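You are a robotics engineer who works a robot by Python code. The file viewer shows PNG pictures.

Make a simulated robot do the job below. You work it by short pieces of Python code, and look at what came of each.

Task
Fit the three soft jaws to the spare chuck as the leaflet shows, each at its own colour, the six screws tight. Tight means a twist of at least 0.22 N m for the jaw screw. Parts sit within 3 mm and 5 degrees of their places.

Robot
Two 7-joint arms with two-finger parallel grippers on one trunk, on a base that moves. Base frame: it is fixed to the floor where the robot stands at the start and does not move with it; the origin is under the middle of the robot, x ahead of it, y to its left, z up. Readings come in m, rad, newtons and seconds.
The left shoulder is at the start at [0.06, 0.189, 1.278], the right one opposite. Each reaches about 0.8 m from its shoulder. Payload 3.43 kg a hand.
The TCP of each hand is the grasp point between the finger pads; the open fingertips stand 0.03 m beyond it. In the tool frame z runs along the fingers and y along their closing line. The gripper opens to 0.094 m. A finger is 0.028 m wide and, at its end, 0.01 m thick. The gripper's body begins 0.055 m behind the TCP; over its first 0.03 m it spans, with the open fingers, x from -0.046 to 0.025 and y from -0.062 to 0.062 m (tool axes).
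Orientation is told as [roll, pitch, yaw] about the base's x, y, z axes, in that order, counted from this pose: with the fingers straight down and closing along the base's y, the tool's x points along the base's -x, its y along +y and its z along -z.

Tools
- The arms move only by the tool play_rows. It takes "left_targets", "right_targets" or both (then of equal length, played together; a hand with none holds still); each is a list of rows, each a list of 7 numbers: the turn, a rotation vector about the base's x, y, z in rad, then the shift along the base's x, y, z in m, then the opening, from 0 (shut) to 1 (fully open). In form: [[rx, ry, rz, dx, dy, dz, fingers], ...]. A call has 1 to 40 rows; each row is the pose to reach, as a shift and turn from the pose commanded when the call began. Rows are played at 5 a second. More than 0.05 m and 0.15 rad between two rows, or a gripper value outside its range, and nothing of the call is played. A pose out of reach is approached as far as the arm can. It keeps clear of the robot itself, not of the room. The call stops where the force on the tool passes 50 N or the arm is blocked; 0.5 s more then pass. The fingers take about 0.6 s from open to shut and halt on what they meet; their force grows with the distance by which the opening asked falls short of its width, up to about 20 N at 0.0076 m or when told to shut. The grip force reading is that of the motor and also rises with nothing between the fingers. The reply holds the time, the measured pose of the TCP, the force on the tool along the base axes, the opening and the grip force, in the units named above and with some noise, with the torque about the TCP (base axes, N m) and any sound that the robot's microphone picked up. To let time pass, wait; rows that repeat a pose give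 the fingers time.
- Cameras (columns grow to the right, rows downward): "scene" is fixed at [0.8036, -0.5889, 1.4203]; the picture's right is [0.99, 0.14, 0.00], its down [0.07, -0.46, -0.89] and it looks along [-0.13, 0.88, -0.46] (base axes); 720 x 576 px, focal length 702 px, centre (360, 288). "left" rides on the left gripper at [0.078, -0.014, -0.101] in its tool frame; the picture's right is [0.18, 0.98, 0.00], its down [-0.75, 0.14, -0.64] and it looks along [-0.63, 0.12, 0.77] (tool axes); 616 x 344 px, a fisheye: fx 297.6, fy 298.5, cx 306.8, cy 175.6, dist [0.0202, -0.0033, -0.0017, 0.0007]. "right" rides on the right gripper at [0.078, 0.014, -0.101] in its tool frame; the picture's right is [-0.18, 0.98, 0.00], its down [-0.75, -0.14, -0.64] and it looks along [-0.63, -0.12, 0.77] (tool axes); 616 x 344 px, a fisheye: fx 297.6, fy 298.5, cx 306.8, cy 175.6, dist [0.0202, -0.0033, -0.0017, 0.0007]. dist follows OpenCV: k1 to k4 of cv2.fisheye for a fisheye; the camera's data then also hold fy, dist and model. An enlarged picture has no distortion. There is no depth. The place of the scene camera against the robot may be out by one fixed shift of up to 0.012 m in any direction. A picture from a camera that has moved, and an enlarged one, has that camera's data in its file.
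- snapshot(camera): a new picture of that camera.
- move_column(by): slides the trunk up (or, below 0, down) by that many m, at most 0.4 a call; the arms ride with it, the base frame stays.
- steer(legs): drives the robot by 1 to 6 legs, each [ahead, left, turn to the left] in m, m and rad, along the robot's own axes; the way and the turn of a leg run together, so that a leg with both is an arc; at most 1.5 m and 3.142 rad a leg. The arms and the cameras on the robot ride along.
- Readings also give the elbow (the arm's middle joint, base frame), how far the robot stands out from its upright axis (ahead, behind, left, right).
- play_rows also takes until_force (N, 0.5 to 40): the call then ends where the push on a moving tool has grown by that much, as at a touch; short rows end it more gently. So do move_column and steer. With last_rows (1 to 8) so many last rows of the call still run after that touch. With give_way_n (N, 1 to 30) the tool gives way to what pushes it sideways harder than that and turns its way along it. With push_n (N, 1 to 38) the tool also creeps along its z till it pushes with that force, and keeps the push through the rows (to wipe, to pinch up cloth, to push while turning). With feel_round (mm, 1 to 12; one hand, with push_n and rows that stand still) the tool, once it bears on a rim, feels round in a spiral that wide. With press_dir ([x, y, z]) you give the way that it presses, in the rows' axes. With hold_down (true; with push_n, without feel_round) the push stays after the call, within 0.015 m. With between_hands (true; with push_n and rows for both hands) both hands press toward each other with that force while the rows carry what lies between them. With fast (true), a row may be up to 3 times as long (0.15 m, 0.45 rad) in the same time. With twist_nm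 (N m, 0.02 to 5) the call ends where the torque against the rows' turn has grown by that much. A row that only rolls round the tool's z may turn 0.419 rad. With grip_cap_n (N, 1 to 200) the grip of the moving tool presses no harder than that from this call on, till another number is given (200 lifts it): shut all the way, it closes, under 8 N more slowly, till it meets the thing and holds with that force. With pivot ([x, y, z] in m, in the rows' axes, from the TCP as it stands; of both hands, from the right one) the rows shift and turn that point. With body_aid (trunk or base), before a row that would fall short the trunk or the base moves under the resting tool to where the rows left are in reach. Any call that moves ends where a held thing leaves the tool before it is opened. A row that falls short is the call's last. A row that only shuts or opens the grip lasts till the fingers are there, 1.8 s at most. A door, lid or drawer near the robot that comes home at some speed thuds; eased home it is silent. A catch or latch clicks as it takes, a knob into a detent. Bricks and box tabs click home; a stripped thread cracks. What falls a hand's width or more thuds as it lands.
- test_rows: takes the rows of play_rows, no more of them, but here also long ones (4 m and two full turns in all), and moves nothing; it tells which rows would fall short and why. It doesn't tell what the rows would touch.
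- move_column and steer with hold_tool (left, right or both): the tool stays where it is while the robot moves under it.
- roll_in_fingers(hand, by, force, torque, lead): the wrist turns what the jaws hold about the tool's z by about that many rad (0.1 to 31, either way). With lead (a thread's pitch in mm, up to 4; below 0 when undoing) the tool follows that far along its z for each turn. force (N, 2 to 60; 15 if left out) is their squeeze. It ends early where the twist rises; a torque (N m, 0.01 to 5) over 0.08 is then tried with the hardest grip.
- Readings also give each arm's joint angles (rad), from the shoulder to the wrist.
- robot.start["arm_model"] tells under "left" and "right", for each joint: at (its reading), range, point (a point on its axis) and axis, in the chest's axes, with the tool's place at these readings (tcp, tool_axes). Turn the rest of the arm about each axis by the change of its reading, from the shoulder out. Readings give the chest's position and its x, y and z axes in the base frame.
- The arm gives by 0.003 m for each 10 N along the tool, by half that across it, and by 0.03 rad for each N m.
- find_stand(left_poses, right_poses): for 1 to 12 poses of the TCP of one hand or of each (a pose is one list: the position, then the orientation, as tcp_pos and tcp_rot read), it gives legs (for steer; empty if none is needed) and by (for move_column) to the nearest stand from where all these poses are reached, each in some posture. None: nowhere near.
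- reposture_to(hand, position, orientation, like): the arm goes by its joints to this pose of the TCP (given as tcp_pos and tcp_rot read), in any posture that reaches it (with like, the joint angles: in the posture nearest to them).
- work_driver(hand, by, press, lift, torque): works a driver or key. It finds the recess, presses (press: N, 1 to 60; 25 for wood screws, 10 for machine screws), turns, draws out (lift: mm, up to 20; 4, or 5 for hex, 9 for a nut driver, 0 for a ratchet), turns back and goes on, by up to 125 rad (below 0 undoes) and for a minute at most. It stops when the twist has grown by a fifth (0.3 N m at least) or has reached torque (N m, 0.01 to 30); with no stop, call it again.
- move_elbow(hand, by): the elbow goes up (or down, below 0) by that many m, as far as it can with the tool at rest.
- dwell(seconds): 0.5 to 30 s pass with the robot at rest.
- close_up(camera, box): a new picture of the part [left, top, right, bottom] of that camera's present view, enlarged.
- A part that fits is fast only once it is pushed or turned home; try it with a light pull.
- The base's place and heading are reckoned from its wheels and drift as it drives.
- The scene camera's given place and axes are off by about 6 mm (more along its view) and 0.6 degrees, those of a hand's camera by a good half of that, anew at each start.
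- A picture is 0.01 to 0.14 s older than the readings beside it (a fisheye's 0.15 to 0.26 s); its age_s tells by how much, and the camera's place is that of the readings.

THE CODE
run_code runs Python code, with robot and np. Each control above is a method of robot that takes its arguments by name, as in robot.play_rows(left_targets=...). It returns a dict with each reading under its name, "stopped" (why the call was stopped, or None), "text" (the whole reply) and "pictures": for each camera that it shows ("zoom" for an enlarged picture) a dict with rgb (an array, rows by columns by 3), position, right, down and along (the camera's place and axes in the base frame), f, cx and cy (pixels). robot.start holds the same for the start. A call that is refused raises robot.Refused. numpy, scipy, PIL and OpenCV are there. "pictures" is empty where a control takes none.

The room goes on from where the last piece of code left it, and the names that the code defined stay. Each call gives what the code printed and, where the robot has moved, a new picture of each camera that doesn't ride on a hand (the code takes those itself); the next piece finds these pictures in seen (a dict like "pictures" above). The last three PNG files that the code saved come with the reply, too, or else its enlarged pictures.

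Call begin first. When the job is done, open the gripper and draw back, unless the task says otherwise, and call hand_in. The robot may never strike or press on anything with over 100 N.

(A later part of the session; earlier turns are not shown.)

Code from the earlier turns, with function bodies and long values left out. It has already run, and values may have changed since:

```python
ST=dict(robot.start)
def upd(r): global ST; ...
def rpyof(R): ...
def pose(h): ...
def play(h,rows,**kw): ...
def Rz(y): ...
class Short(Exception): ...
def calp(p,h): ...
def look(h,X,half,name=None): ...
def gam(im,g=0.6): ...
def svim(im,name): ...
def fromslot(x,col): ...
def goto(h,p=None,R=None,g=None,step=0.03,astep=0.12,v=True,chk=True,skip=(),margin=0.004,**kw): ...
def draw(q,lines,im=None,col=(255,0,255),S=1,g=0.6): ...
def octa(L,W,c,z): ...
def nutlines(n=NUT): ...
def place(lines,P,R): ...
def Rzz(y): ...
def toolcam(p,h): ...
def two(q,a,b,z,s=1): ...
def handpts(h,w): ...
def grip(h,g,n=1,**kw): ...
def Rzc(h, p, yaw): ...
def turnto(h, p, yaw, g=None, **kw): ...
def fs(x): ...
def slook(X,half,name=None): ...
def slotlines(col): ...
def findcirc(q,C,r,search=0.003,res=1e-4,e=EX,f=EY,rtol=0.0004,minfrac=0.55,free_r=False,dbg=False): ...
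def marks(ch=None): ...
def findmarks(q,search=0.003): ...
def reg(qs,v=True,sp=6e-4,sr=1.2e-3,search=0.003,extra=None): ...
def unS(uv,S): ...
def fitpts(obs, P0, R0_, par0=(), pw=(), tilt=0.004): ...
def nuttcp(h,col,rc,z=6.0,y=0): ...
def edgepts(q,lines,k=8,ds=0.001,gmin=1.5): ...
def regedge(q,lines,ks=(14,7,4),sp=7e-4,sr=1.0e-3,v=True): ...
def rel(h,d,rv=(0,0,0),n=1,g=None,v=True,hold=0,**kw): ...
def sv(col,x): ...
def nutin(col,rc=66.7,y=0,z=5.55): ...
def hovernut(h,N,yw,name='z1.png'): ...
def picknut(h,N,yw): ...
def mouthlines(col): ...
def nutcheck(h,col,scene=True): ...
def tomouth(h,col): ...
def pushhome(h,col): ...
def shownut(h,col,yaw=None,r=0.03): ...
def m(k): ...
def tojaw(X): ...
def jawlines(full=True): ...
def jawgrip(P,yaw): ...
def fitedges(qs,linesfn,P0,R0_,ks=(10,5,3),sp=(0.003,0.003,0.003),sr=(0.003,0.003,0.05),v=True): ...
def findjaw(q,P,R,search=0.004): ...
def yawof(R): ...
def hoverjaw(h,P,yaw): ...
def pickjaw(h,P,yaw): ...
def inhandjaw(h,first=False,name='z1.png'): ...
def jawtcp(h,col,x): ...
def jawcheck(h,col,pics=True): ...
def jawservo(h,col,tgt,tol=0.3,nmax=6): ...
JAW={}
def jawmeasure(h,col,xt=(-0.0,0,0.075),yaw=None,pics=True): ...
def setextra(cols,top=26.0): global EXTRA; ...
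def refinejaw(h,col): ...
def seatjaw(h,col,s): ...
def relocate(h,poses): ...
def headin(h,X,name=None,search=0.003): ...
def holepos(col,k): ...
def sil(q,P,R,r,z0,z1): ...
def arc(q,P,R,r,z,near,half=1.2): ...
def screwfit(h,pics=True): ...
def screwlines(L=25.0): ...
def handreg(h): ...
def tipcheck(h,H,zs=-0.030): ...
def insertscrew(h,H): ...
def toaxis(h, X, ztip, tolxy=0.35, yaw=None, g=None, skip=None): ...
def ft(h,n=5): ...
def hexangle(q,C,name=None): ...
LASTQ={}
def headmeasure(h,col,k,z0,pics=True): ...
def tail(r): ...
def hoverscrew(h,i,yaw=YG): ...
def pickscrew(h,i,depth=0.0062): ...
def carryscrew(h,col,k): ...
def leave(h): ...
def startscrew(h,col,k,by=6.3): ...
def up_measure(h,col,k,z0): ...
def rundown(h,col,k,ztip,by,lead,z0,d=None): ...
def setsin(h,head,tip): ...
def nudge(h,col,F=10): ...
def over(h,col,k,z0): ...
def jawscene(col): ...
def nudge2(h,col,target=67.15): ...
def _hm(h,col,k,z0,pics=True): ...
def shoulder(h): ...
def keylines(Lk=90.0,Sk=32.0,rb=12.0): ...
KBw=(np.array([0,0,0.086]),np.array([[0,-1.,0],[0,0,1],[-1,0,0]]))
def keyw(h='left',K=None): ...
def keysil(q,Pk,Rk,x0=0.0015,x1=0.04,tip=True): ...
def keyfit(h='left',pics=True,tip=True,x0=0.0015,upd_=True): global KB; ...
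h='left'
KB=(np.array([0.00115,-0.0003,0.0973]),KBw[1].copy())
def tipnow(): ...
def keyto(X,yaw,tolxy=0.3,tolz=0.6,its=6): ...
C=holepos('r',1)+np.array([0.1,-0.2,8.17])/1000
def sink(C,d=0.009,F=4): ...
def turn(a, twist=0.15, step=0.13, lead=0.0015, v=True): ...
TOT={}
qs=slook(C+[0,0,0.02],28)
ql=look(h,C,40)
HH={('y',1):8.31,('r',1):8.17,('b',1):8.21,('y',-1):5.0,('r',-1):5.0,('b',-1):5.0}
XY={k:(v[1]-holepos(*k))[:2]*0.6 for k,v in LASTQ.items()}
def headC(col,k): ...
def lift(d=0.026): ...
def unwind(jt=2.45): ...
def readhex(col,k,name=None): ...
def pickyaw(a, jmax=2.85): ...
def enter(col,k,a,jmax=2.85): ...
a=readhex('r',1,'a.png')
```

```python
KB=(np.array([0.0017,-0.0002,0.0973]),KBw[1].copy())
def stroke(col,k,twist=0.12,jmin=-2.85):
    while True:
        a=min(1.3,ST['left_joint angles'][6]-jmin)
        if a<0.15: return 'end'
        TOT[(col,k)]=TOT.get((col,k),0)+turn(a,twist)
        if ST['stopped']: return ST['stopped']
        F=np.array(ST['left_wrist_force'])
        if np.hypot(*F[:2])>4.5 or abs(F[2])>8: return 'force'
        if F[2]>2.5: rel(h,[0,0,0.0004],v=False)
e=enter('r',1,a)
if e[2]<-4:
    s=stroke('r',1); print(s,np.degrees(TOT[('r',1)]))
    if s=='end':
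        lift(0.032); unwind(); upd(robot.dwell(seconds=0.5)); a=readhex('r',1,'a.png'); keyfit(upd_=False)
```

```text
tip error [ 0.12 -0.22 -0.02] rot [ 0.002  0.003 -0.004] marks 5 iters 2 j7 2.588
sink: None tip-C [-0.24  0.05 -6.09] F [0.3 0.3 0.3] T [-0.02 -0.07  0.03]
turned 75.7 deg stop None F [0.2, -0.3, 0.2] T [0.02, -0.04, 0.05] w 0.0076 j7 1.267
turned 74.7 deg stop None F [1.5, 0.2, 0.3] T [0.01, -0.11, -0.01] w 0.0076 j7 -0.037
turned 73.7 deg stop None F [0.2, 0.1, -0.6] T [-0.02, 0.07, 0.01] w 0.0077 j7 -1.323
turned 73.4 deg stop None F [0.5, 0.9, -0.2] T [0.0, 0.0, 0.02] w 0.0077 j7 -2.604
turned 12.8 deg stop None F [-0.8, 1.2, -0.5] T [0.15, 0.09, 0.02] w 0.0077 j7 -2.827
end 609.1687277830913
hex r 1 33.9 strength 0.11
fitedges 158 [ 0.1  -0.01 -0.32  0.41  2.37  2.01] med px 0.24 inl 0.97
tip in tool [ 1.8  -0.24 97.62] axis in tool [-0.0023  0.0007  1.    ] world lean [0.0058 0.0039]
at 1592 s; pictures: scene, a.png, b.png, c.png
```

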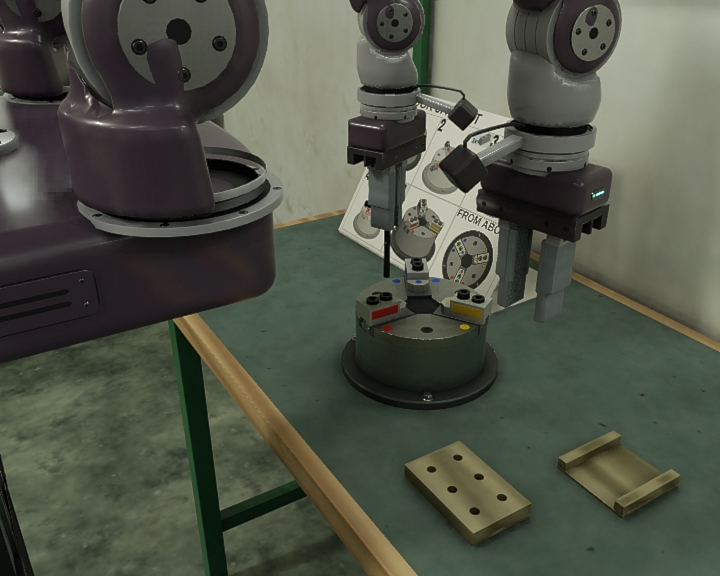

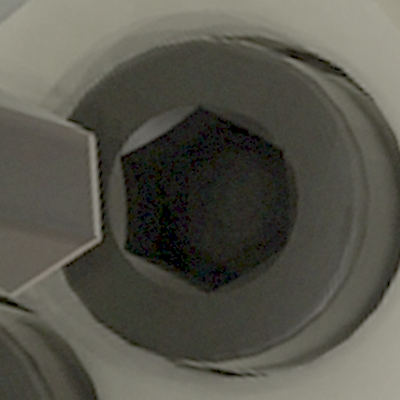

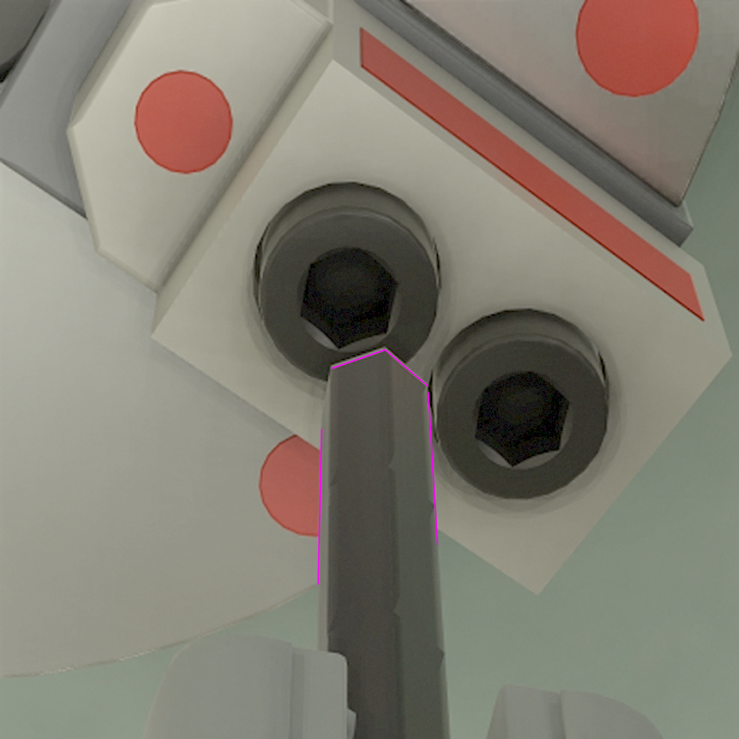

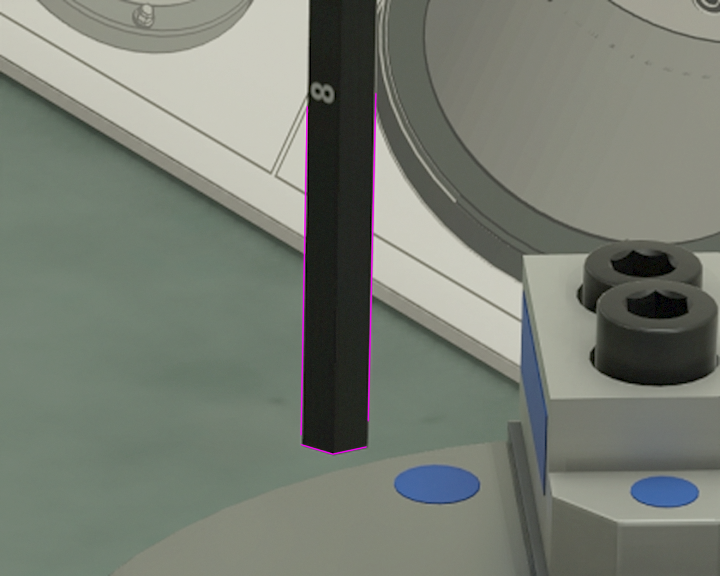

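```python
KB=(np.array([0.00175,-0.0002,0.0974]),KBw[1].copy())
e=enter('r',1,a)
if e[2]<-4:
    T0=ft(h,6); print('zero',T0)
    s=stroke('r',1,0.10); print(s,np.degrees(TOT[('r',1)]))
    print(ST['text'][:600])
    print(ft(h,4))
```

```text
tip error [-0.2   0.14  0.48] rot [-0.004  0.003 -0.005] marks 5 iters 3 j7 2.424
sink: None tip-C [ 0.07  0.13 -6.02] F [-0.2  0.2 -0.1] T [-0.01  0.06  0.  ]
zero (array([-0.4667, -0.0167,  0.05  ]), array([-0.0217,  0.0583, -0.0033]))
turned 74.6 deg stop None F [-0.9, -0.5, 2.3] T [-0.03, 0.0, 0.05] w 0.0077 j7 1.122
turned 74.0 deg stop None F [-0.2, 0.1, 1.1] T [0.02, 0.01, -0.02] w 0.0077 j7 -0.169
turned 50.8 deg stop stopped in row 8 (left hand): the torque grew by the amount asked; the commanded pose is now the measured one F [-0.4, 0.2, -0.3] T [-0.01, 0.01, 0.03] w 0.0077 j7 -1.056
stopped in row 8 (left hand): the torque grew by the amount asked; the commanded pose is now the measured one 808.5580404886178
time: 1609.6
left_tcp_pos: [0.7104, 0.1933, 1.095]
left_tcp_rot: [-0.007, 0.002, -0.813]
left_wrist_force: [-0.4, 0.2, -0.3]
left_wrist_torque: [-0.01, 0.01, 0.03]
left_gripper_width: 0.0077
left_grip_force: 20.2
left_joint angles: [-0.445, 0.466, 0.674, 1.695, 0.005, 0.314, -1.056]
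left_elbow: [0.5985, 0.1665, 1.545]
right_tcp_pos: [0.8588, -0.0339, 1.1486]
right_tcp_rot: [0.0, 0.002, 0.895]
right_wrist_force: [-0.3, 0.3, -1.4]
right_wrist_torque: [0.0, -0.01, -0.01]
right_gripper_width: 0.0281
right_grip_force: 0.0
right_joint angles: [0.14, 0.457, 0.244, 2.246, -0.002, 0.194, -0.353]
right_
(array([-0.15 ,  0.35 , -0.225]), array([0.0125, 0.0275, 0.0075]))
at 1612 s; pictures: scene, 2322_zoom.png, 2326_zoom.png, 2330_zoom.png
```

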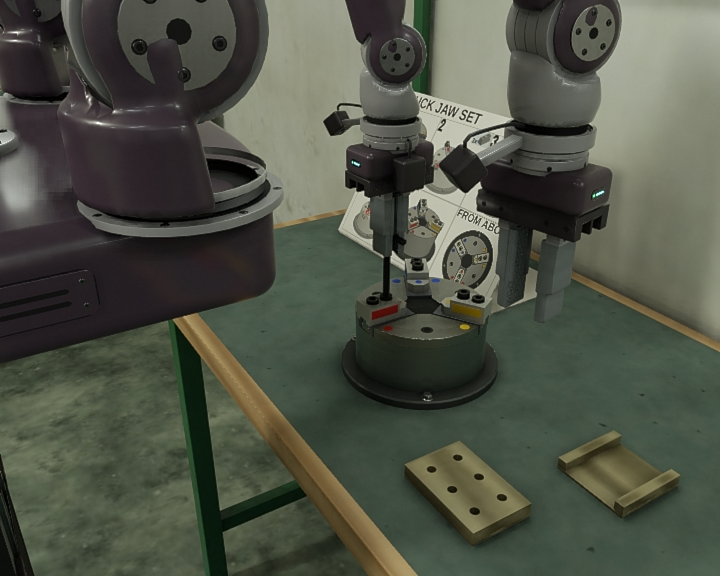

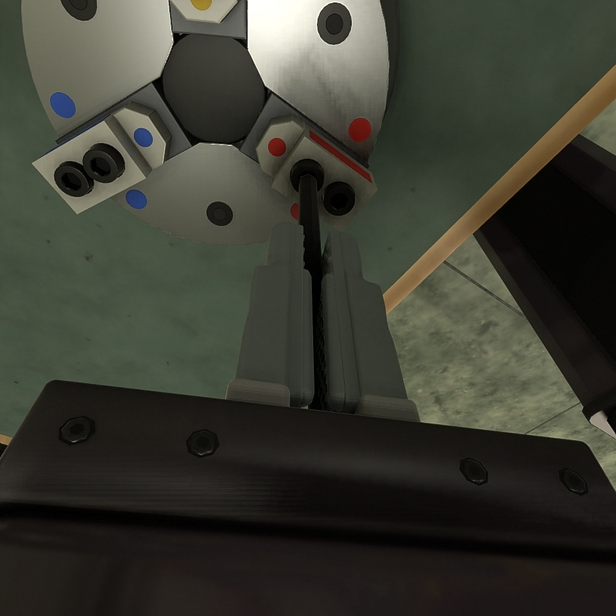

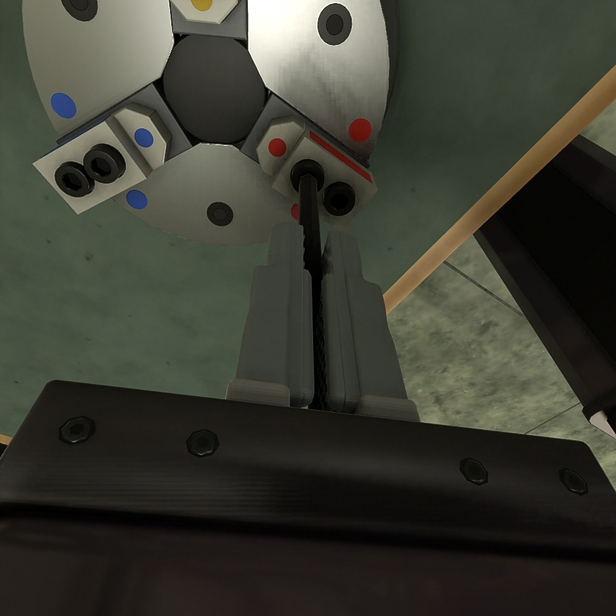

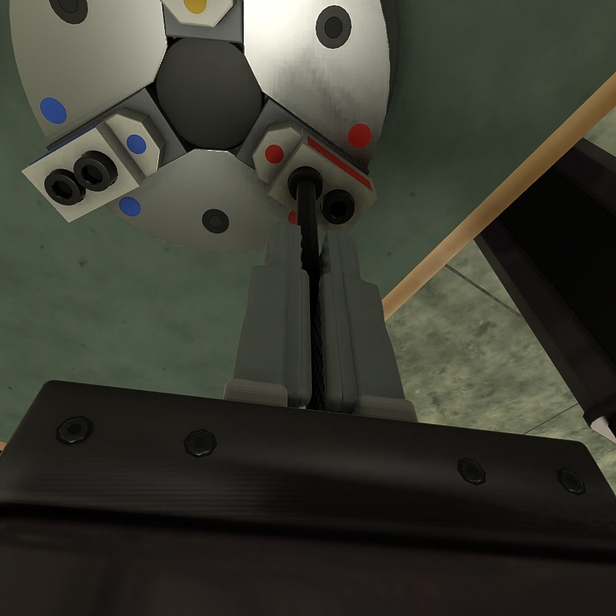

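```python
def snug(col,k,target=0.30,da=0.035,nmax=14,nr=3):
    out=[]
    for i in range(nmax):
        TOT[(col,k)]=TOT.get((col,k),0)+turn(da,None,lead=0,v=False); t1=ST['left_wrist_torque'][2]
        F,T=ft(h,nr); out.append(T[2])
        print('  j7 %.3f  Tz first %.2f mean %.3f  F %s Txy %s w %.4f gf %.1f'%(ST['left_joint angles'][6],t1,T[2],np.round(F,1),np.round(T[:2],2),ST['left_gripper_width'],ST['left_grip_force']),[l for l in ST['text'].split('\n') if 'sound' in l or 'heard' in l])
        if T[2]>=target or ST['left_gripper_width']>0.0092 or np.hypot(*F[:2])>6: break
    return out
o=snug('r',1,nmax=8)
svim(gam(look(h,headC('r',1)+[0,0,0.03],70)['rgb'],0.5),'b.png')
```

```text
j7 -1.073  Tz first 0.15 mean 0.103  F [-0.5  0.9  2.5] Txy [0.11 0.04] w 0.0077 gf 19.8 []
  j7 -1.094  Tz first 0.16 mean 0.120  F [-1.2  1.3  0.4] Txy [0.08 0.02] w 0.0076 gf 20.3 []
  j7 -1.157  Tz first 0.17 mean 0.123  F [-0.8 -0.4  0.2] Txy [-0.04 -0.01] w 0.0077 gf 20.1 []
  j7 -1.194  Tz first 0.16 mean 0.113  F [-1.6 -0.3  0. ] Txy [-0.07 -0.02] w 0.0077 gf 19.9 []
  j7 -1.243  Tz first 0.17 mean 0.117  F [ 0.2  0.  -0. ] Txy [-0.05 -0.01] w 0.0077 gf 19.9 []
  j7 -1.265  Tz first 0.13 mean 0.097  F [-0.9 -0.3  0.1] Txy [-0.02 -0.01] w 0.0077 gf 20.0 []
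  j7 -1.300  Tz first 0.12 mean 0.147  F [-1.   0.6  2.4] Txy [-0.06  0.  ] w 0.0077 gf 20.1 []
  j7 -1.307  Tz first 0.15 mean 0.140  F [-1.5  1.   2.1] Txy [0.03 0.08] w 0.0077 gf 19.8 []
at 1627 s; pictures: scene, b.png
```

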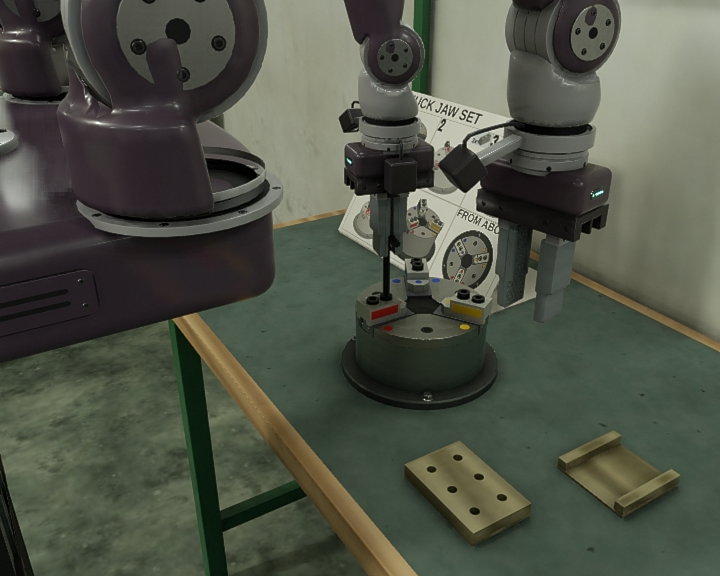

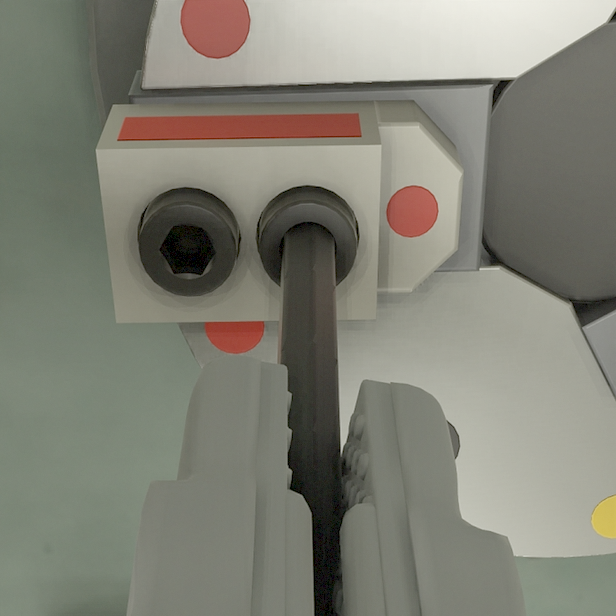

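```python
o=snug('r',1,target=0.29,da=0.087,nmax=14); print(np.degrees(TOT[('r',1)]))
svim(gam(look(h,headC('r',1)+[0,0,0.03],70)['rgb'],0.5),'b.png')
```

```text
j7 -1.421  Tz first 0.16 mean 0.133  F [-1.9  0.  -0.1] Txy [-0.1   0.02] w 0.0077 gf 19.6 []
  j7 -1.515  Tz first 0.20 mean 0.183  F [-1.6  0.2  1.8] Txy [-0.07  0.11] w 0.0077 gf 20.6 []
  j7 -1.587  Tz first 0.18 mean 0.200  F [-2.4  0.6 -0.2] Txy [-0.11  0.11] w 0.0078 gf 20.0 []
  j7 -1.660  Tz first 0.19 mean 0.223  F [-1.8  2.   0.2] Txy [0.04 0.13] w 0.0078 gf 19.8 []
  j7 -1.765  Tz first 0.24 mean 0.233  F [-2.9  0.8 -0.1] Txy [-0.11  0.16] w 0.0078 gf 19.9 []
  j7 -1.838  Tz first 0.27 mean 0.243  F [-2.3  2.2 -0.3] Txy [0.04 0.15] w 0.0078 gf 20.0 []
  j7 -1.930  Tz first 0.32 mean 0.273  F [-3.5  2.1  0.1] Txy [-0.01  0.24] w 0.0081 gf 20.2 []
  j7 -2.011  Tz first 0.28 mean 0.287  F [-3.2  2.1  0.4] Txy [-0.04  0.22] w 0.0081 gf 20.0 []
  j7 -2.103  Tz first 0.35 mean 0.293  F [-3.2  2.1 -0. ] Txy [-0.02  0.25] w 0.0081 gf 20.6 []
869.4634541110241
at 1646 s; pictures: scene, b.png
```

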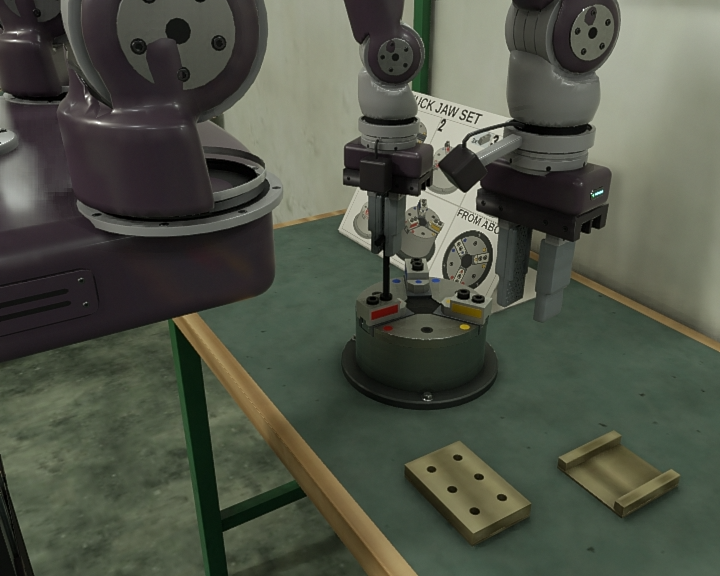

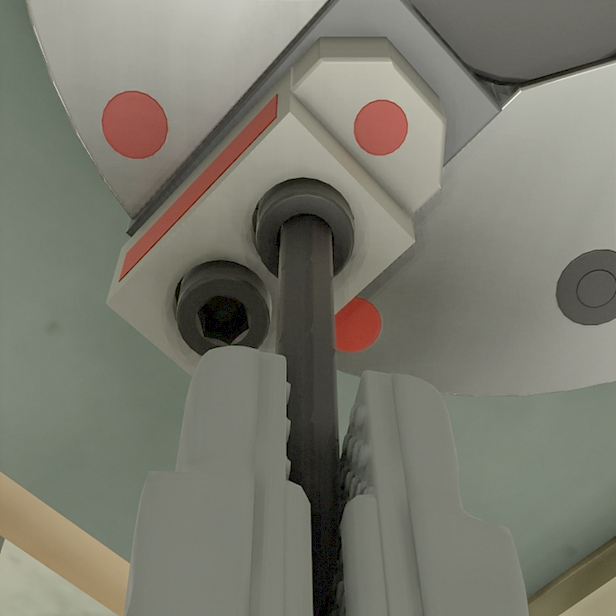

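```python
o=snug('r',1,target=0.315,da=0.07,nmax=2,nr=5); print(np.degrees(TOT[('r',1)]))
RES={('r',1):o[-1]}
def relax():
    for i in range(6):
        turn(-0.03,None,lead=0,v=False); F,T=ft(h,2)
        if T[2]<0.04: break
    print('relaxed after',i+1,'F',F,'T',T,'w',ST['left_gripper_width'])
relax()
lift(0.032); unwind(); upd(robot.dwell(seconds=0.5)); a=readhex('r',1,'a.png'); keyfit(upd_=False)
```

```text
j7 -2.155  Tz first 0.38 mean 0.316  F [-3.3  4.  -0.4] Txy [0.08 0.24] w 0.0084 gf 20.0 []
872.5574262047305
relaxed after 3 F [-0.9   1.75 -0.75] T [0.13  0.075 0.035] w 0.0076
hex r 1 21.6 strength 0.03
fitedges 157 [ 1.16 -0.67 -0.1  -7.38 -8.64  1.48] med px 0.2 inl 0.98
tip in tool [ 3.09 -0.1  97.5 ] axis in tool [0.011  0.0029 0.9999] world lean [-0.0087  0.0088]
at 1660 s; pictures: scene, a.png, b.png, c.png
```

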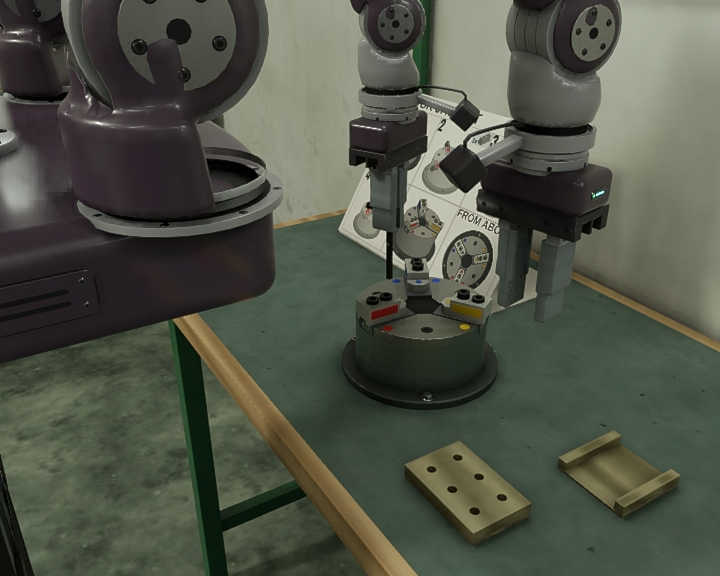

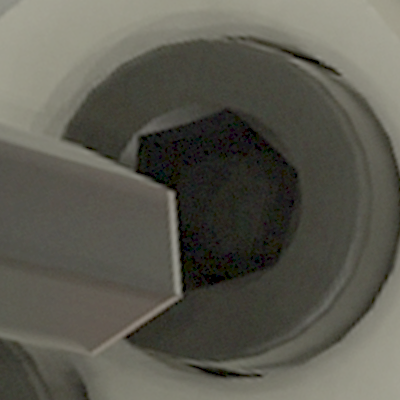

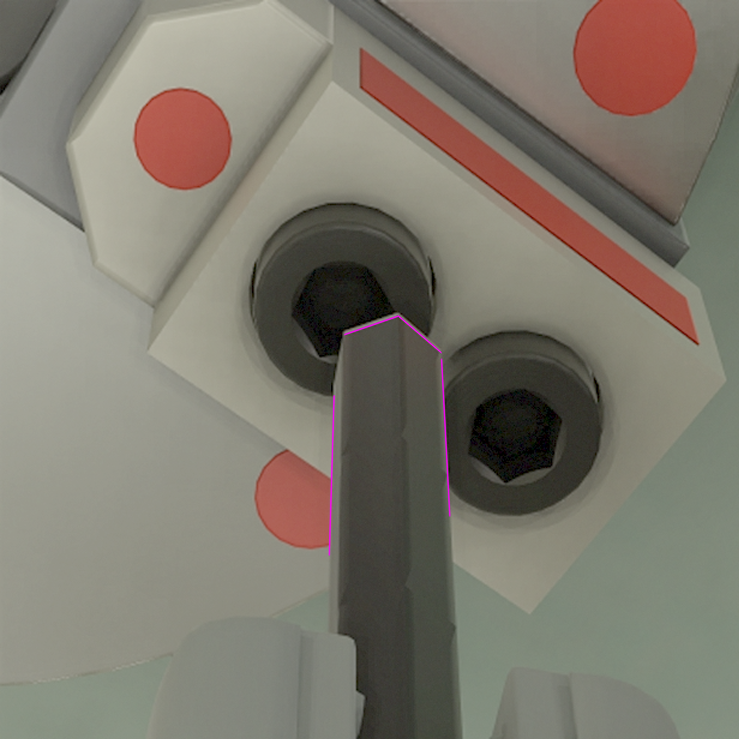

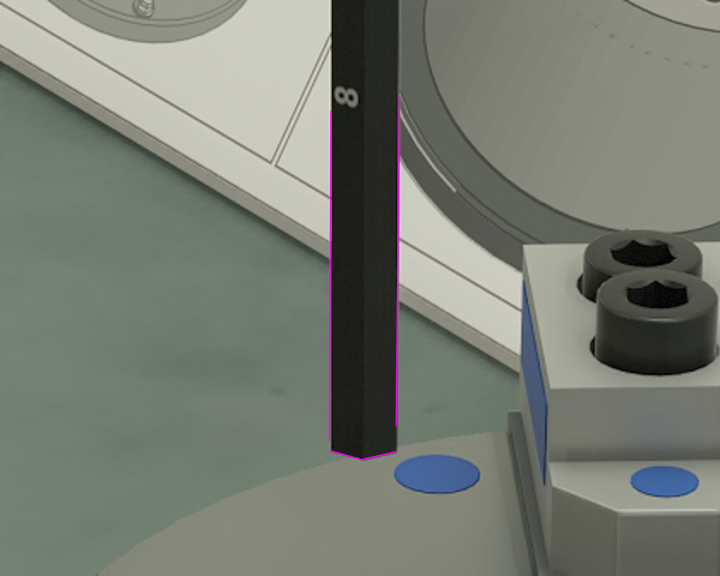

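```python
def refit(pics=False):
    global KB
    keyfit(pics=pics); KB=(KB[0],KB[1])
def hover(col,k,dz=0.030,yaw=None):
    C=headC(col,k); P,R=pose(h); y=rpyof(R)[2] if yaw is None else yaw; Rn=Rz(y)
    goto(h,C+[0,0,dz]-Rn@KB[0],Rn,step=0.015,v=False); upd(robot.dwell(seconds=0.5))
def snug(col,k,target=0.30,nmax=30,nr=3):
    out=[]; t=0
    for i in range(nmax):
        da=float(np.clip((target+0.01-t)/0.18*0.55,0.06,0.22))
        TOT[(col,k)]=TOT.get((col,k),0)+turn(da,None,step=0.06,lead=0,v=False); t1=ST['left_wrist_torque'][2]
        F,T=ft(h,nr); t=T[2]
        if t>=target: F2,T2=ft(h,3); t=(t*nr+T2[2]*3)/(nr+3)
        out.append((np.degrees(TOT[(col,k)]),t))
        print('  tot %.1f j7 %.2f Tz first %.2f mean %.3f  F %s w %.4f'%(out[-1][0],ST['left_joint angles'][6],t1,t,np.round(F,1),ST['left_gripper_width']),[l for l in ST['text'].split('\n') if 'sound' in l or 'heard' in l])
        if t>=target or ST['left_gripper_width']>0.0095 or np.hypot(*F[:2])>7 or ST['left_joint angles'][6]<-2.7: break
        if np.hypot(*F[:2])>2.0 or F[2]>3: rel(h,[F[0]*0.0002,F[1]*0.0002,0.0004*(F[2]>3)],v=False)
    return out
refit()
hover('r',-1); a=readhex('r',-1,'a.png')
e=enter('r',-1,a)
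if e[2]<-4:
    CURVE={}
    CURVE[('r',-1)]=snug('r',-1)
svim(gam(look(h,headC('r',-1)+[0,0,0.03],70)['rgb'],0.5),'b.png')
```

```text
fitedges 157 [ 1.16 -0.67 -0.11 -7.5  -8.65  1.45] med px 0.2 inl 0.98
tip in tool [ 3.09 -0.1  97.51] axis in tool [0.0111 0.003  0.9999] world lean [-0.0088  0.0089]
hex r -1 35.9 strength 0.05
tip error [-0.9   0.33  0.33] rot [ 0.007 -0.001  0.003] marks 5 iters 4 j7 2.531
sink: None tip-C [ 0.16  0.11 -5.55] F [ 0.   1.1 -0.3] T [-0.03 -0.01 -0.01]
  tot 12.9 j7 2.31 Tz first -0.01 mean 0.027  F [ 1.6 -0.1  0.1] w 0.0075 []
  tot 25.5 j7 2.09 Tz first 0.07 mean 0.047  F [1.7 0.4 0. ] w 0.0075 []
  tot 38.3 j7 1.89 Tz first 0.11 mean 0.053  F [0.2 1.4 0.1] w 0.0075 []
  tot 52.9 j7 1.63 Tz first 0.13 mean 0.083  F [ 2.  -0.6 -0.1] w 0.0075 []
  tot 65.9 j7 1.40 Tz first 0.16 mean 0.093  F [0.1 0.1 0.1] w 0.0077 []
  tot 78.1 j7 1.19 Tz first 0.20 mean 0.157  F [ 1.2  0.1 -0.3] w 0.0075 []
  tot 91.2 j7 0.96 Tz first 0.21 mean 0.197  F [0.9 0.2 6.3] w 0.0076 []
  tot 107.2 j7 0.70 Tz first 0.31 mean 0.297  F [ 1.2 -1.4  5.5] w 0.0085 []
  tot 109.7 j7 0.66 Tz first 0.38 mean 0.283  F [0.4 1.1 7.5] w 0.0080 []
  tot 114.1 j7 0.58 Tz first 0.31 mean 0.312  F [ 0.5 -0.8  0.2] w 0.0081 []
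at 1707 s; pictures: scene, a.png, b.png
```

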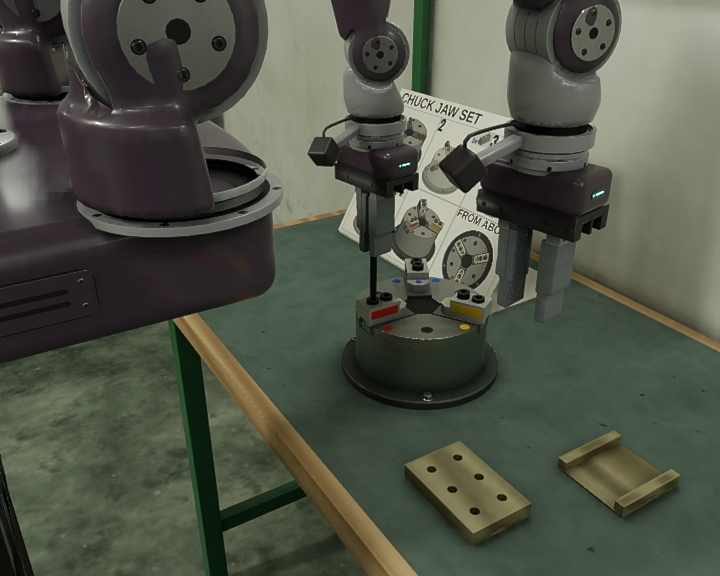

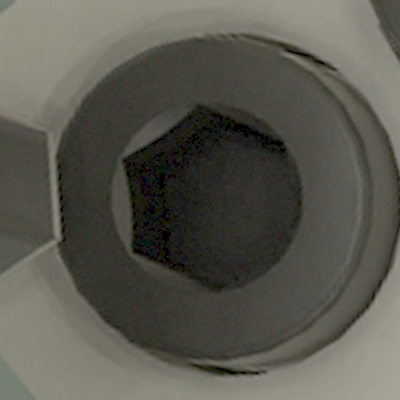

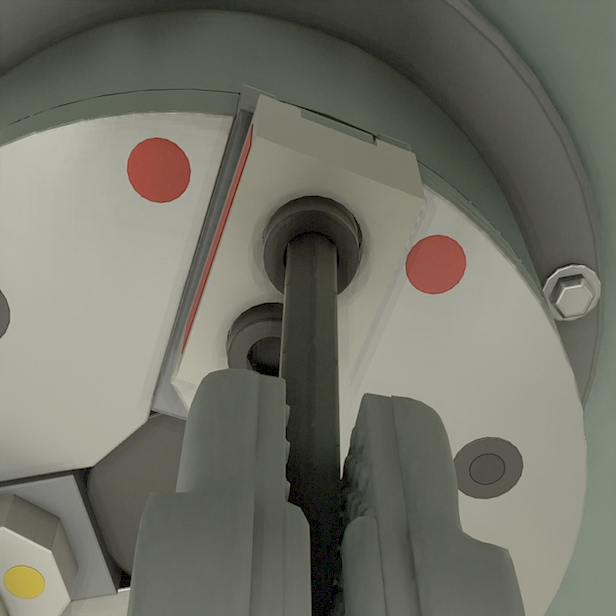

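```python
def out_():
    relax(); lift(0.036); unwind(); upd(robot.dwell(seconds=0.5)); refit()
out_(); AH={}; AH[('r',-1)]=readhex('r',-1)
hover('r',1,0.034); a=readhex('r',1,'a.png')
e=enter('r',1,a)
def recheck(col,k,target=0.30,nmax=16):
    out=[]; t0=TOT[(col,k)]
    for i in range(nmax):
        TOT[(col,k)]+=turn(0.06,None,step=0.06,lead=0,v=False); t1=ST['left_wrist_torque'][2]
        F,T=ft(h,3); t=T[2]
        if t>=target: F2,T2=ft(h,3); t=(t+T2[2])/2
        out.append((np.degrees(TOT[(col,k)]-t0),t))
        print('  +%.1f Tz first %.2f mean %.3f  F %s w %.4f'%(out[-1][0],t1,t,np.round(F,1),ST['left_gripper_width']),[l for l in ST['text'].split('\n') if 'sound' in l or 'heard' in l])
        if t>=target or ST['left_gripper_width']>0.0095 or np.hypot(*F[:2])>7: break
        if np.hypot(*F[:2])>2.0 or F[2]>3: rel(h,[F[0]*0.0002,F[1]*0.0002,0.0004*(F[2]>3)],v=False)
    return out
if e[2]<-4: o=recheck('r',1)
```

```text
relaxed after 3 F [ 0.1  -0.15  3.  ] T [ 0.02 -0.03  0.01] w 0.0074
fitedges 158 [-0.18  0.06 -2.59  7.31 13.54  3.02] med px 0.24 inl 0.99
tip in tool [  2.89  -0.06 100.09] axis in tool [-0.0043  0.002   1.    ] world lean [-0.0019 -0.0037]
hex r -1 8.2 strength 0.02
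hex r 1 17.1 strength 0.13
tip error [ 0.26 -0.23 -0.12] rot [ 0.005  0.002 -0.   ] marks 6 iters 3 j7 2.161
sink: stopped in row 8 (left hand): the force on the tool changed by as much as was asked; the commanded pose now lies on the row's line, as far along as the tool got tip-C [ 1.07  0.03 -0.04] F [-0.1 -0.7  0.7] T [0.   0.01 0.02]
at 1757 s; pictures: scene, a.png
```

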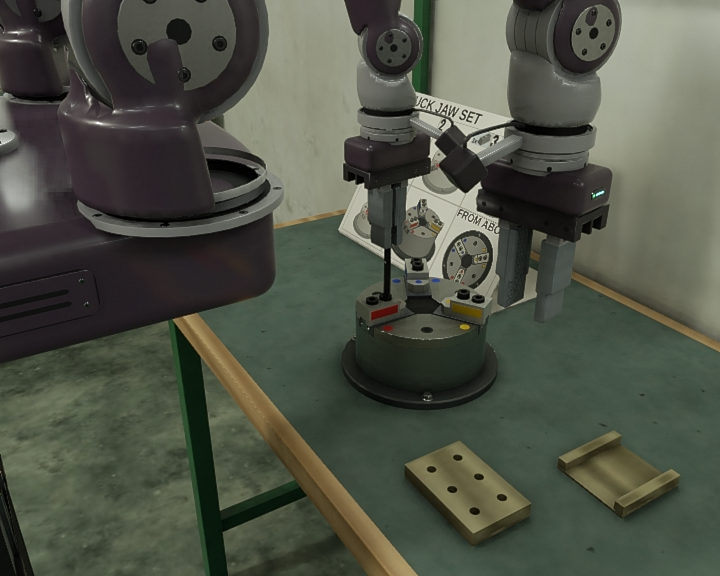

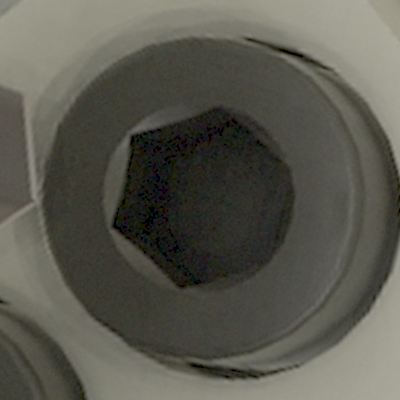

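```python
def enter(col,k,a,jmax=2.85,first=True):
    C=headC(col,k); y=pickyaw(a,jmax)
    for tr in range(4):
        if tr or not first: rel(h,[0,0,0.0016],n=2,v=False); upd(robot.dwell(seconds=0.5))
        keyto(C+[0,0,0.0015],y,tolxy=0.4,tolz=0.7,its=4)
        e=sink(C,0.0072)
        if e[2]<-4: return e
        if e[2]<-1.0:
            e=sink(C,(5.6+e[2])/1000)
            return e
    return e
def recheck(col,k,target=0.30,nmax=16):
    out=[]; t0=TOT[(col,k)]
    for i in range(nmax):
        TOT[(col,k)]+=turn(0.06,None,step=0.06,lead=0,v=False); t1=ST['left_wrist_torque'][2]
        F,T=ft(h,3); t=T[2]
        if t>=target: F2,T2=ft(h,3); t=(t+T2[2])/2
        out.append((np.degrees(TOT[(col,k)]-t0),t))
        print('  +%.1f Tz first %.2f mean %.3f  F %s w %.4f'%(out[-1][0],t1,t,np.round(F,1),ST['left_gripper_width']),[l for l in ST['text'].split('\n') if 'sound' in l or 'heard' in l])
        if t>=target or ST['left_gripper_width']>0.0095 or np.hypot(*F[:2])>7 or F[2]>15: break
        if np.hypot(*F[:2])>2.0: rel(h,[F[0]*0.0002,F[1]*0.0002,0],v=False)
    return out
e=enter('r',1,a,first=False)
if e[2]<-4: o=recheck('r',1,0.29)
svim(gam(slook(headC('r',1)+[0,0,0.05],55)['rgb'],0.6),'c.png')
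```

```text
tip error [-0.09  0.31  0.17] rot [ 0.005  0.002 -0.   ] marks 6 iters 1 j7 2.159
sink: stopped in row 5 (left hand): the force on the tool changed by as much as was asked; the commanded pose now lies on the row's line, as far along as the tool got tip-C [ 0.5   0.4  -0.09] F [0.8 0.2 0.5] T [-0.01  0.03 -0.02]
tip error [-0.2   0.35 -0.32] rot [ 0.004  0.002 -0.   ] marks 6 iters 0 j7 2.159
sink: stopped in row 6 (left hand): the force on the tool changed by as much as was asked; the commanded pose now lies on the row's line, as far along as the tool got tip-C [-0.21  0.44 -0.08] F [-0.6  0.3  0. ] T [-0.02 -0.01  0.  ]
tip error [-0.42  0.6  -0.33] rot [0.004 0.003 0.   ] marks 6 iters 4 j7 2.157
sink: stopped in row 4 (left hand): the force on the tool changed by as much as was asked; the commanded pose now lies on the row's line, as far along as the tool got tip-C [-1.06  0.52 -0.11] F [ 0.6  0.  -0.1] T [ 0.03  0.   -0.01]
tip error [ 0.09 -0.29  0.04] rot [ 0.005  0.003 -0.   ] marks 5 iters 1 j7 2.161
sink: stopped in row 5 (left hand): the force on the tool changed by as much as was asked; the commanded pose now lies on the row's line, as far along as the tool got tip-C [ 0.07 -0.17  0.06] F [-0.6 -0.5  0.3] T [ 0.02  0.   -0.01]
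at 1826 s; pictures: scene, c.png
```

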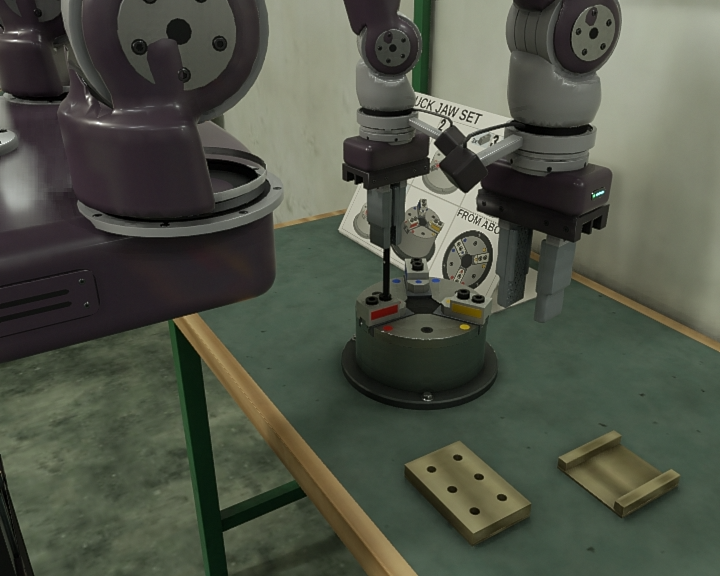

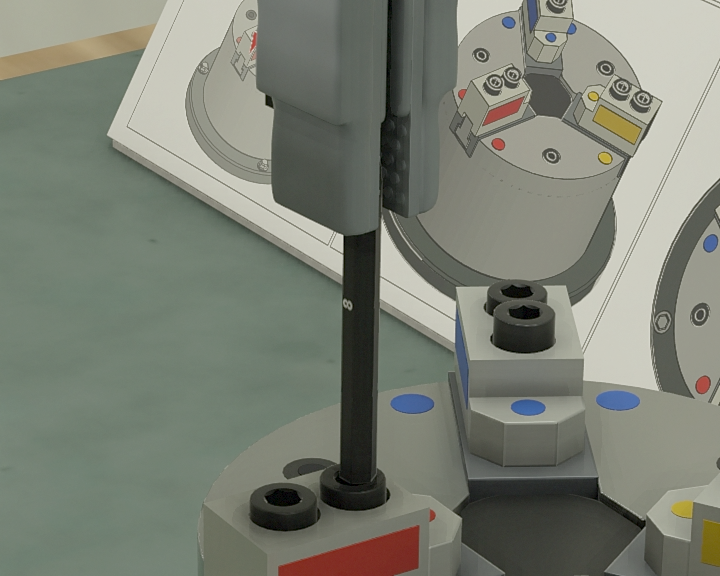

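```python
C=headC('r',1); P,R=pose(h)
qa=look(h,P+R@[0,0,0.06],172); ql=look(h,C,26); qa,ql=reg([qa,ql]); qs=slook(C+[0,0,0.003],14)
Pk,Rk=qa['tP']+qa['tR']@KB[0],qa['tR']@KB[1]
hexl=lambda C,a,r=0.00462:[np.array([C+r*np.array([np.cos(a+i*np.pi/3),np.sin(a+i*np.pi/3),0]) for i in range(7)])]
circ=lambda C,r:[np.array([C+r*np.array([np.cos(t),np.sin(t),0]) for t in np.linspace(0,2*np.pi,40)])]
svim(draw(ql,place(keylines()[2:3],Pk,Rk)+circ(C,0.0077),g=0.45,S=1.2),'a.png'); svim(gam(ql['rgb'],0.45),'b.png')
svim(draw(qs,place(keylines()[2:3],Pk,Rk)+circ(C,0.0077),g=0.5),'c.png')
print(np.degrees(np.arctan2(Rk[1,1],Rk[0,1])),np.degrees(a),(Pk-C)*1000)
```

```text
reg [5, 0] [-0.06 -0.99 -0.12 -0.59 -0.16  0.16] res 0.3
137.34729766374073 17.097226610648484 [ 0.0735 -0.1726  0.0653]
at 1832 s; pictures: a.png, b.png, c.png
```

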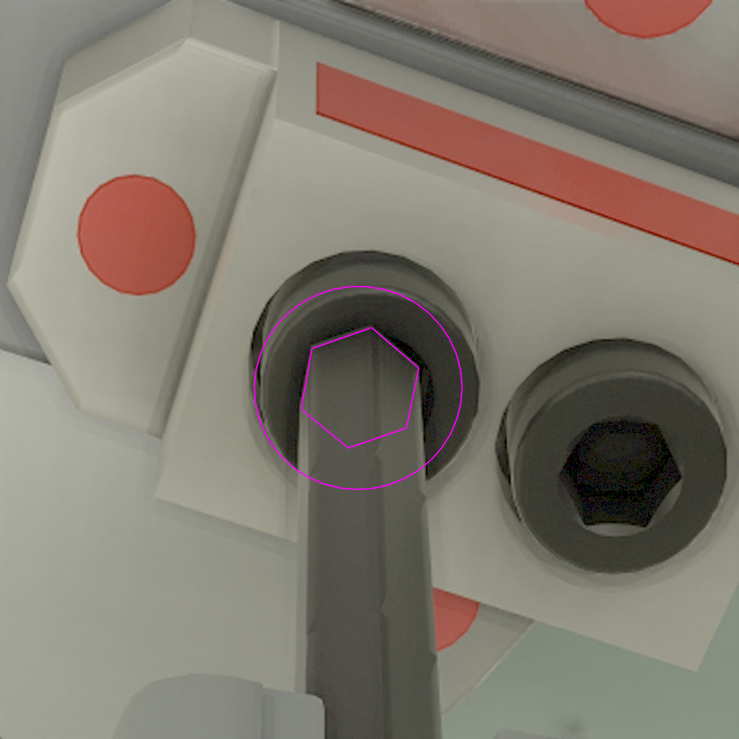

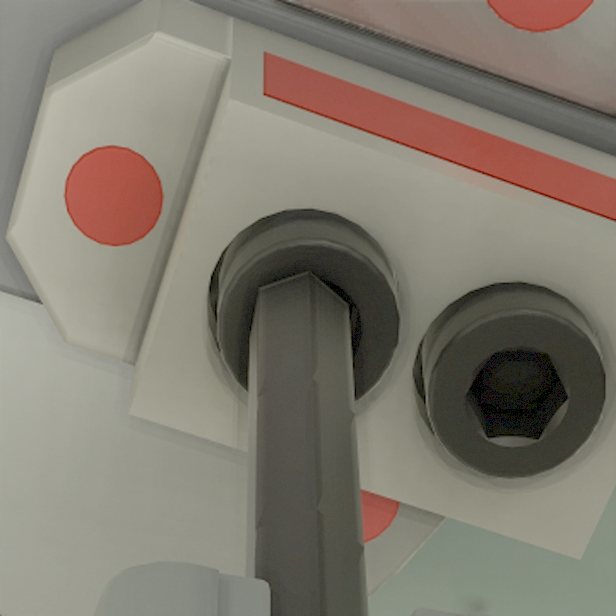

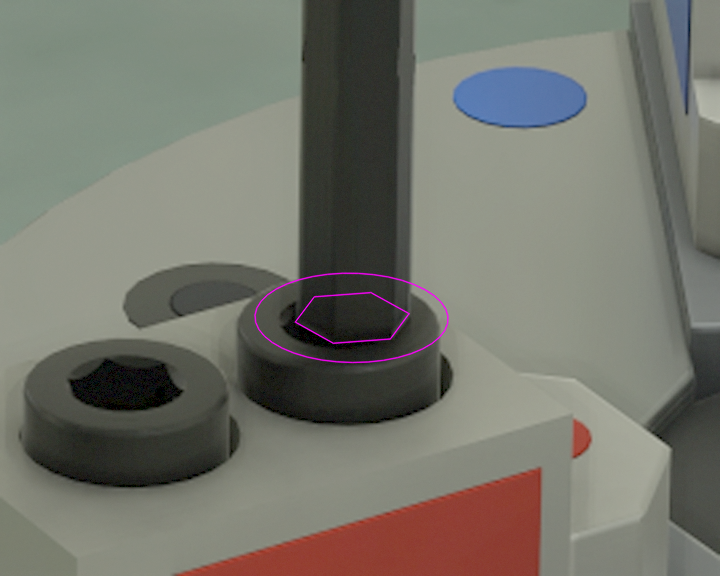

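```python
rel(h,[0,0,0.035],n=4,v=False); upd(robot.dwell(seconds=0.5))
print('before',JAW['r'][0])
d=_hm(h,'r',1,5.0); d=_hm(h,'r',1,5.0);  d2=_hm(h,'r',-1,5.0,pics=False)
svim(gam(look(h,fromslot(JAW['r'][0],'r'),50)['rgb'],0.5),'a.png')
```

```text
before [67.1248 -0.113  25.9816]
Traceback (most recent call last):
  File "code99", line 4, in _hm
    qa=look(h,P+R@[0.0,0,0.06],172); q=look(h,fromslot(JAW[col][0],col),62); qa,q=reg([qa,q],v=False)
                                                                                  ~~~^^^^^^^^^^^^^^^^
  File "code37", line 15, in reg
    D={k:v_[0] for k,v_ in marks().items()}; os_=[findmarks(q,search) for q in qs]; h=qs[0]['h']; P,R=qs[0]['tP'],qs[0]['tR']
                                                  ~~~~~~~~~^^^^^^^^^^
  File "code37", line 10, in findmarks
    c=findcirc(q,X,r,search=search,minfrac=0.6)
  File "code34", line 6, in findcirc
    uv=proj(q,circ(C,r,e,f)); H,W=q['rgb'].shape[:2]
              ~~~~^^^^^^^^^
TypeError: <lambda>() takes 2 positional arguments but 4 were given
at 1840 s; pictures: scene, 2647_zoom.png, 2649_zoom.png
```

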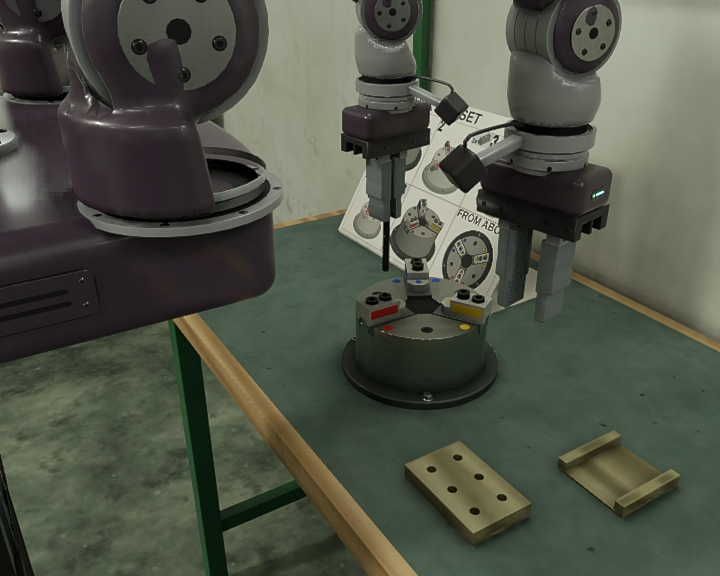

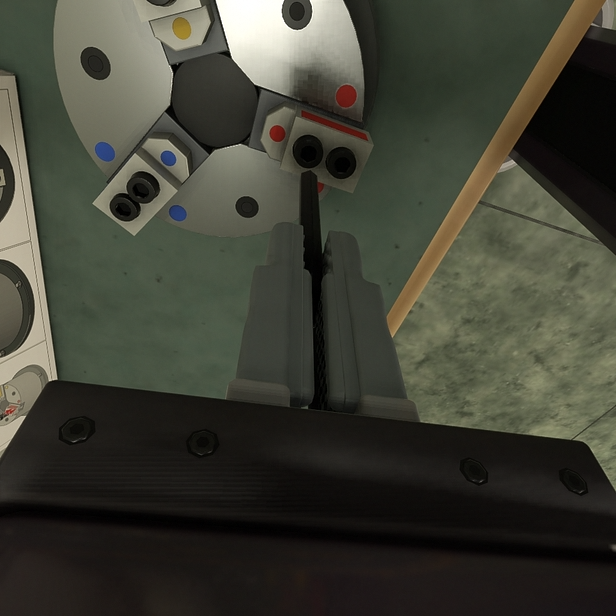

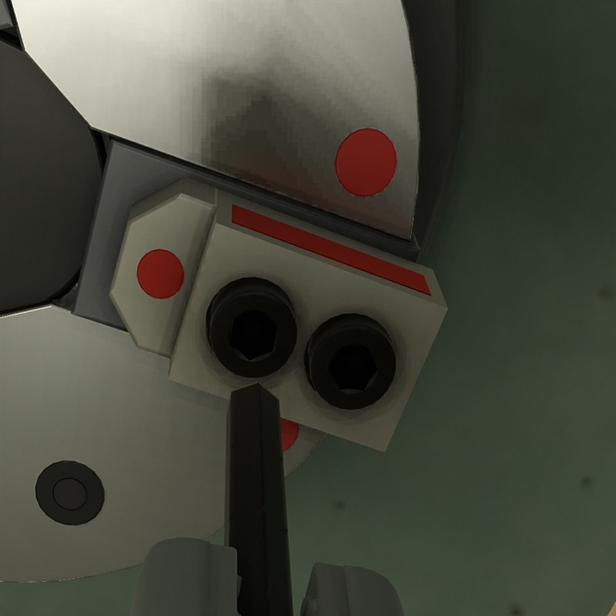

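```python
import linecache,re
def circ(c,r,e=np.array([1.,0,0]),f=np.array([0,1.,0]),n=40):
    a=np.linspace(0,2*np.pi,n); return np.array(c)+r*(np.cos(a)[:,None]*e+np.sin(a)[:,None]*f)
print('before',JAW['r'][0])
d=_hm(h,'r',1,5.0); d=_hm(h,'r',1,5.0);  d2=_hm(h,'r',-1,5.0,pics=False)
```

```text
before [67.1248 -0.113  25.9816]
r 1 head-hole [-0.41 -0.16  4.9 ] jaw [67.73 -0.19 25.93] yaw -0.0166
r 1 head-hole [-0.4  -0.14  4.87] jaw [67.74 -0.19 25.92] yaw -0.0162
r -1 head-hole [-0.32 -0.35  4.9 ] jaw [67.74 -0.2  25.93] yaw -0.0161
at 1857 s; pictures: z1.png, z2.png
```

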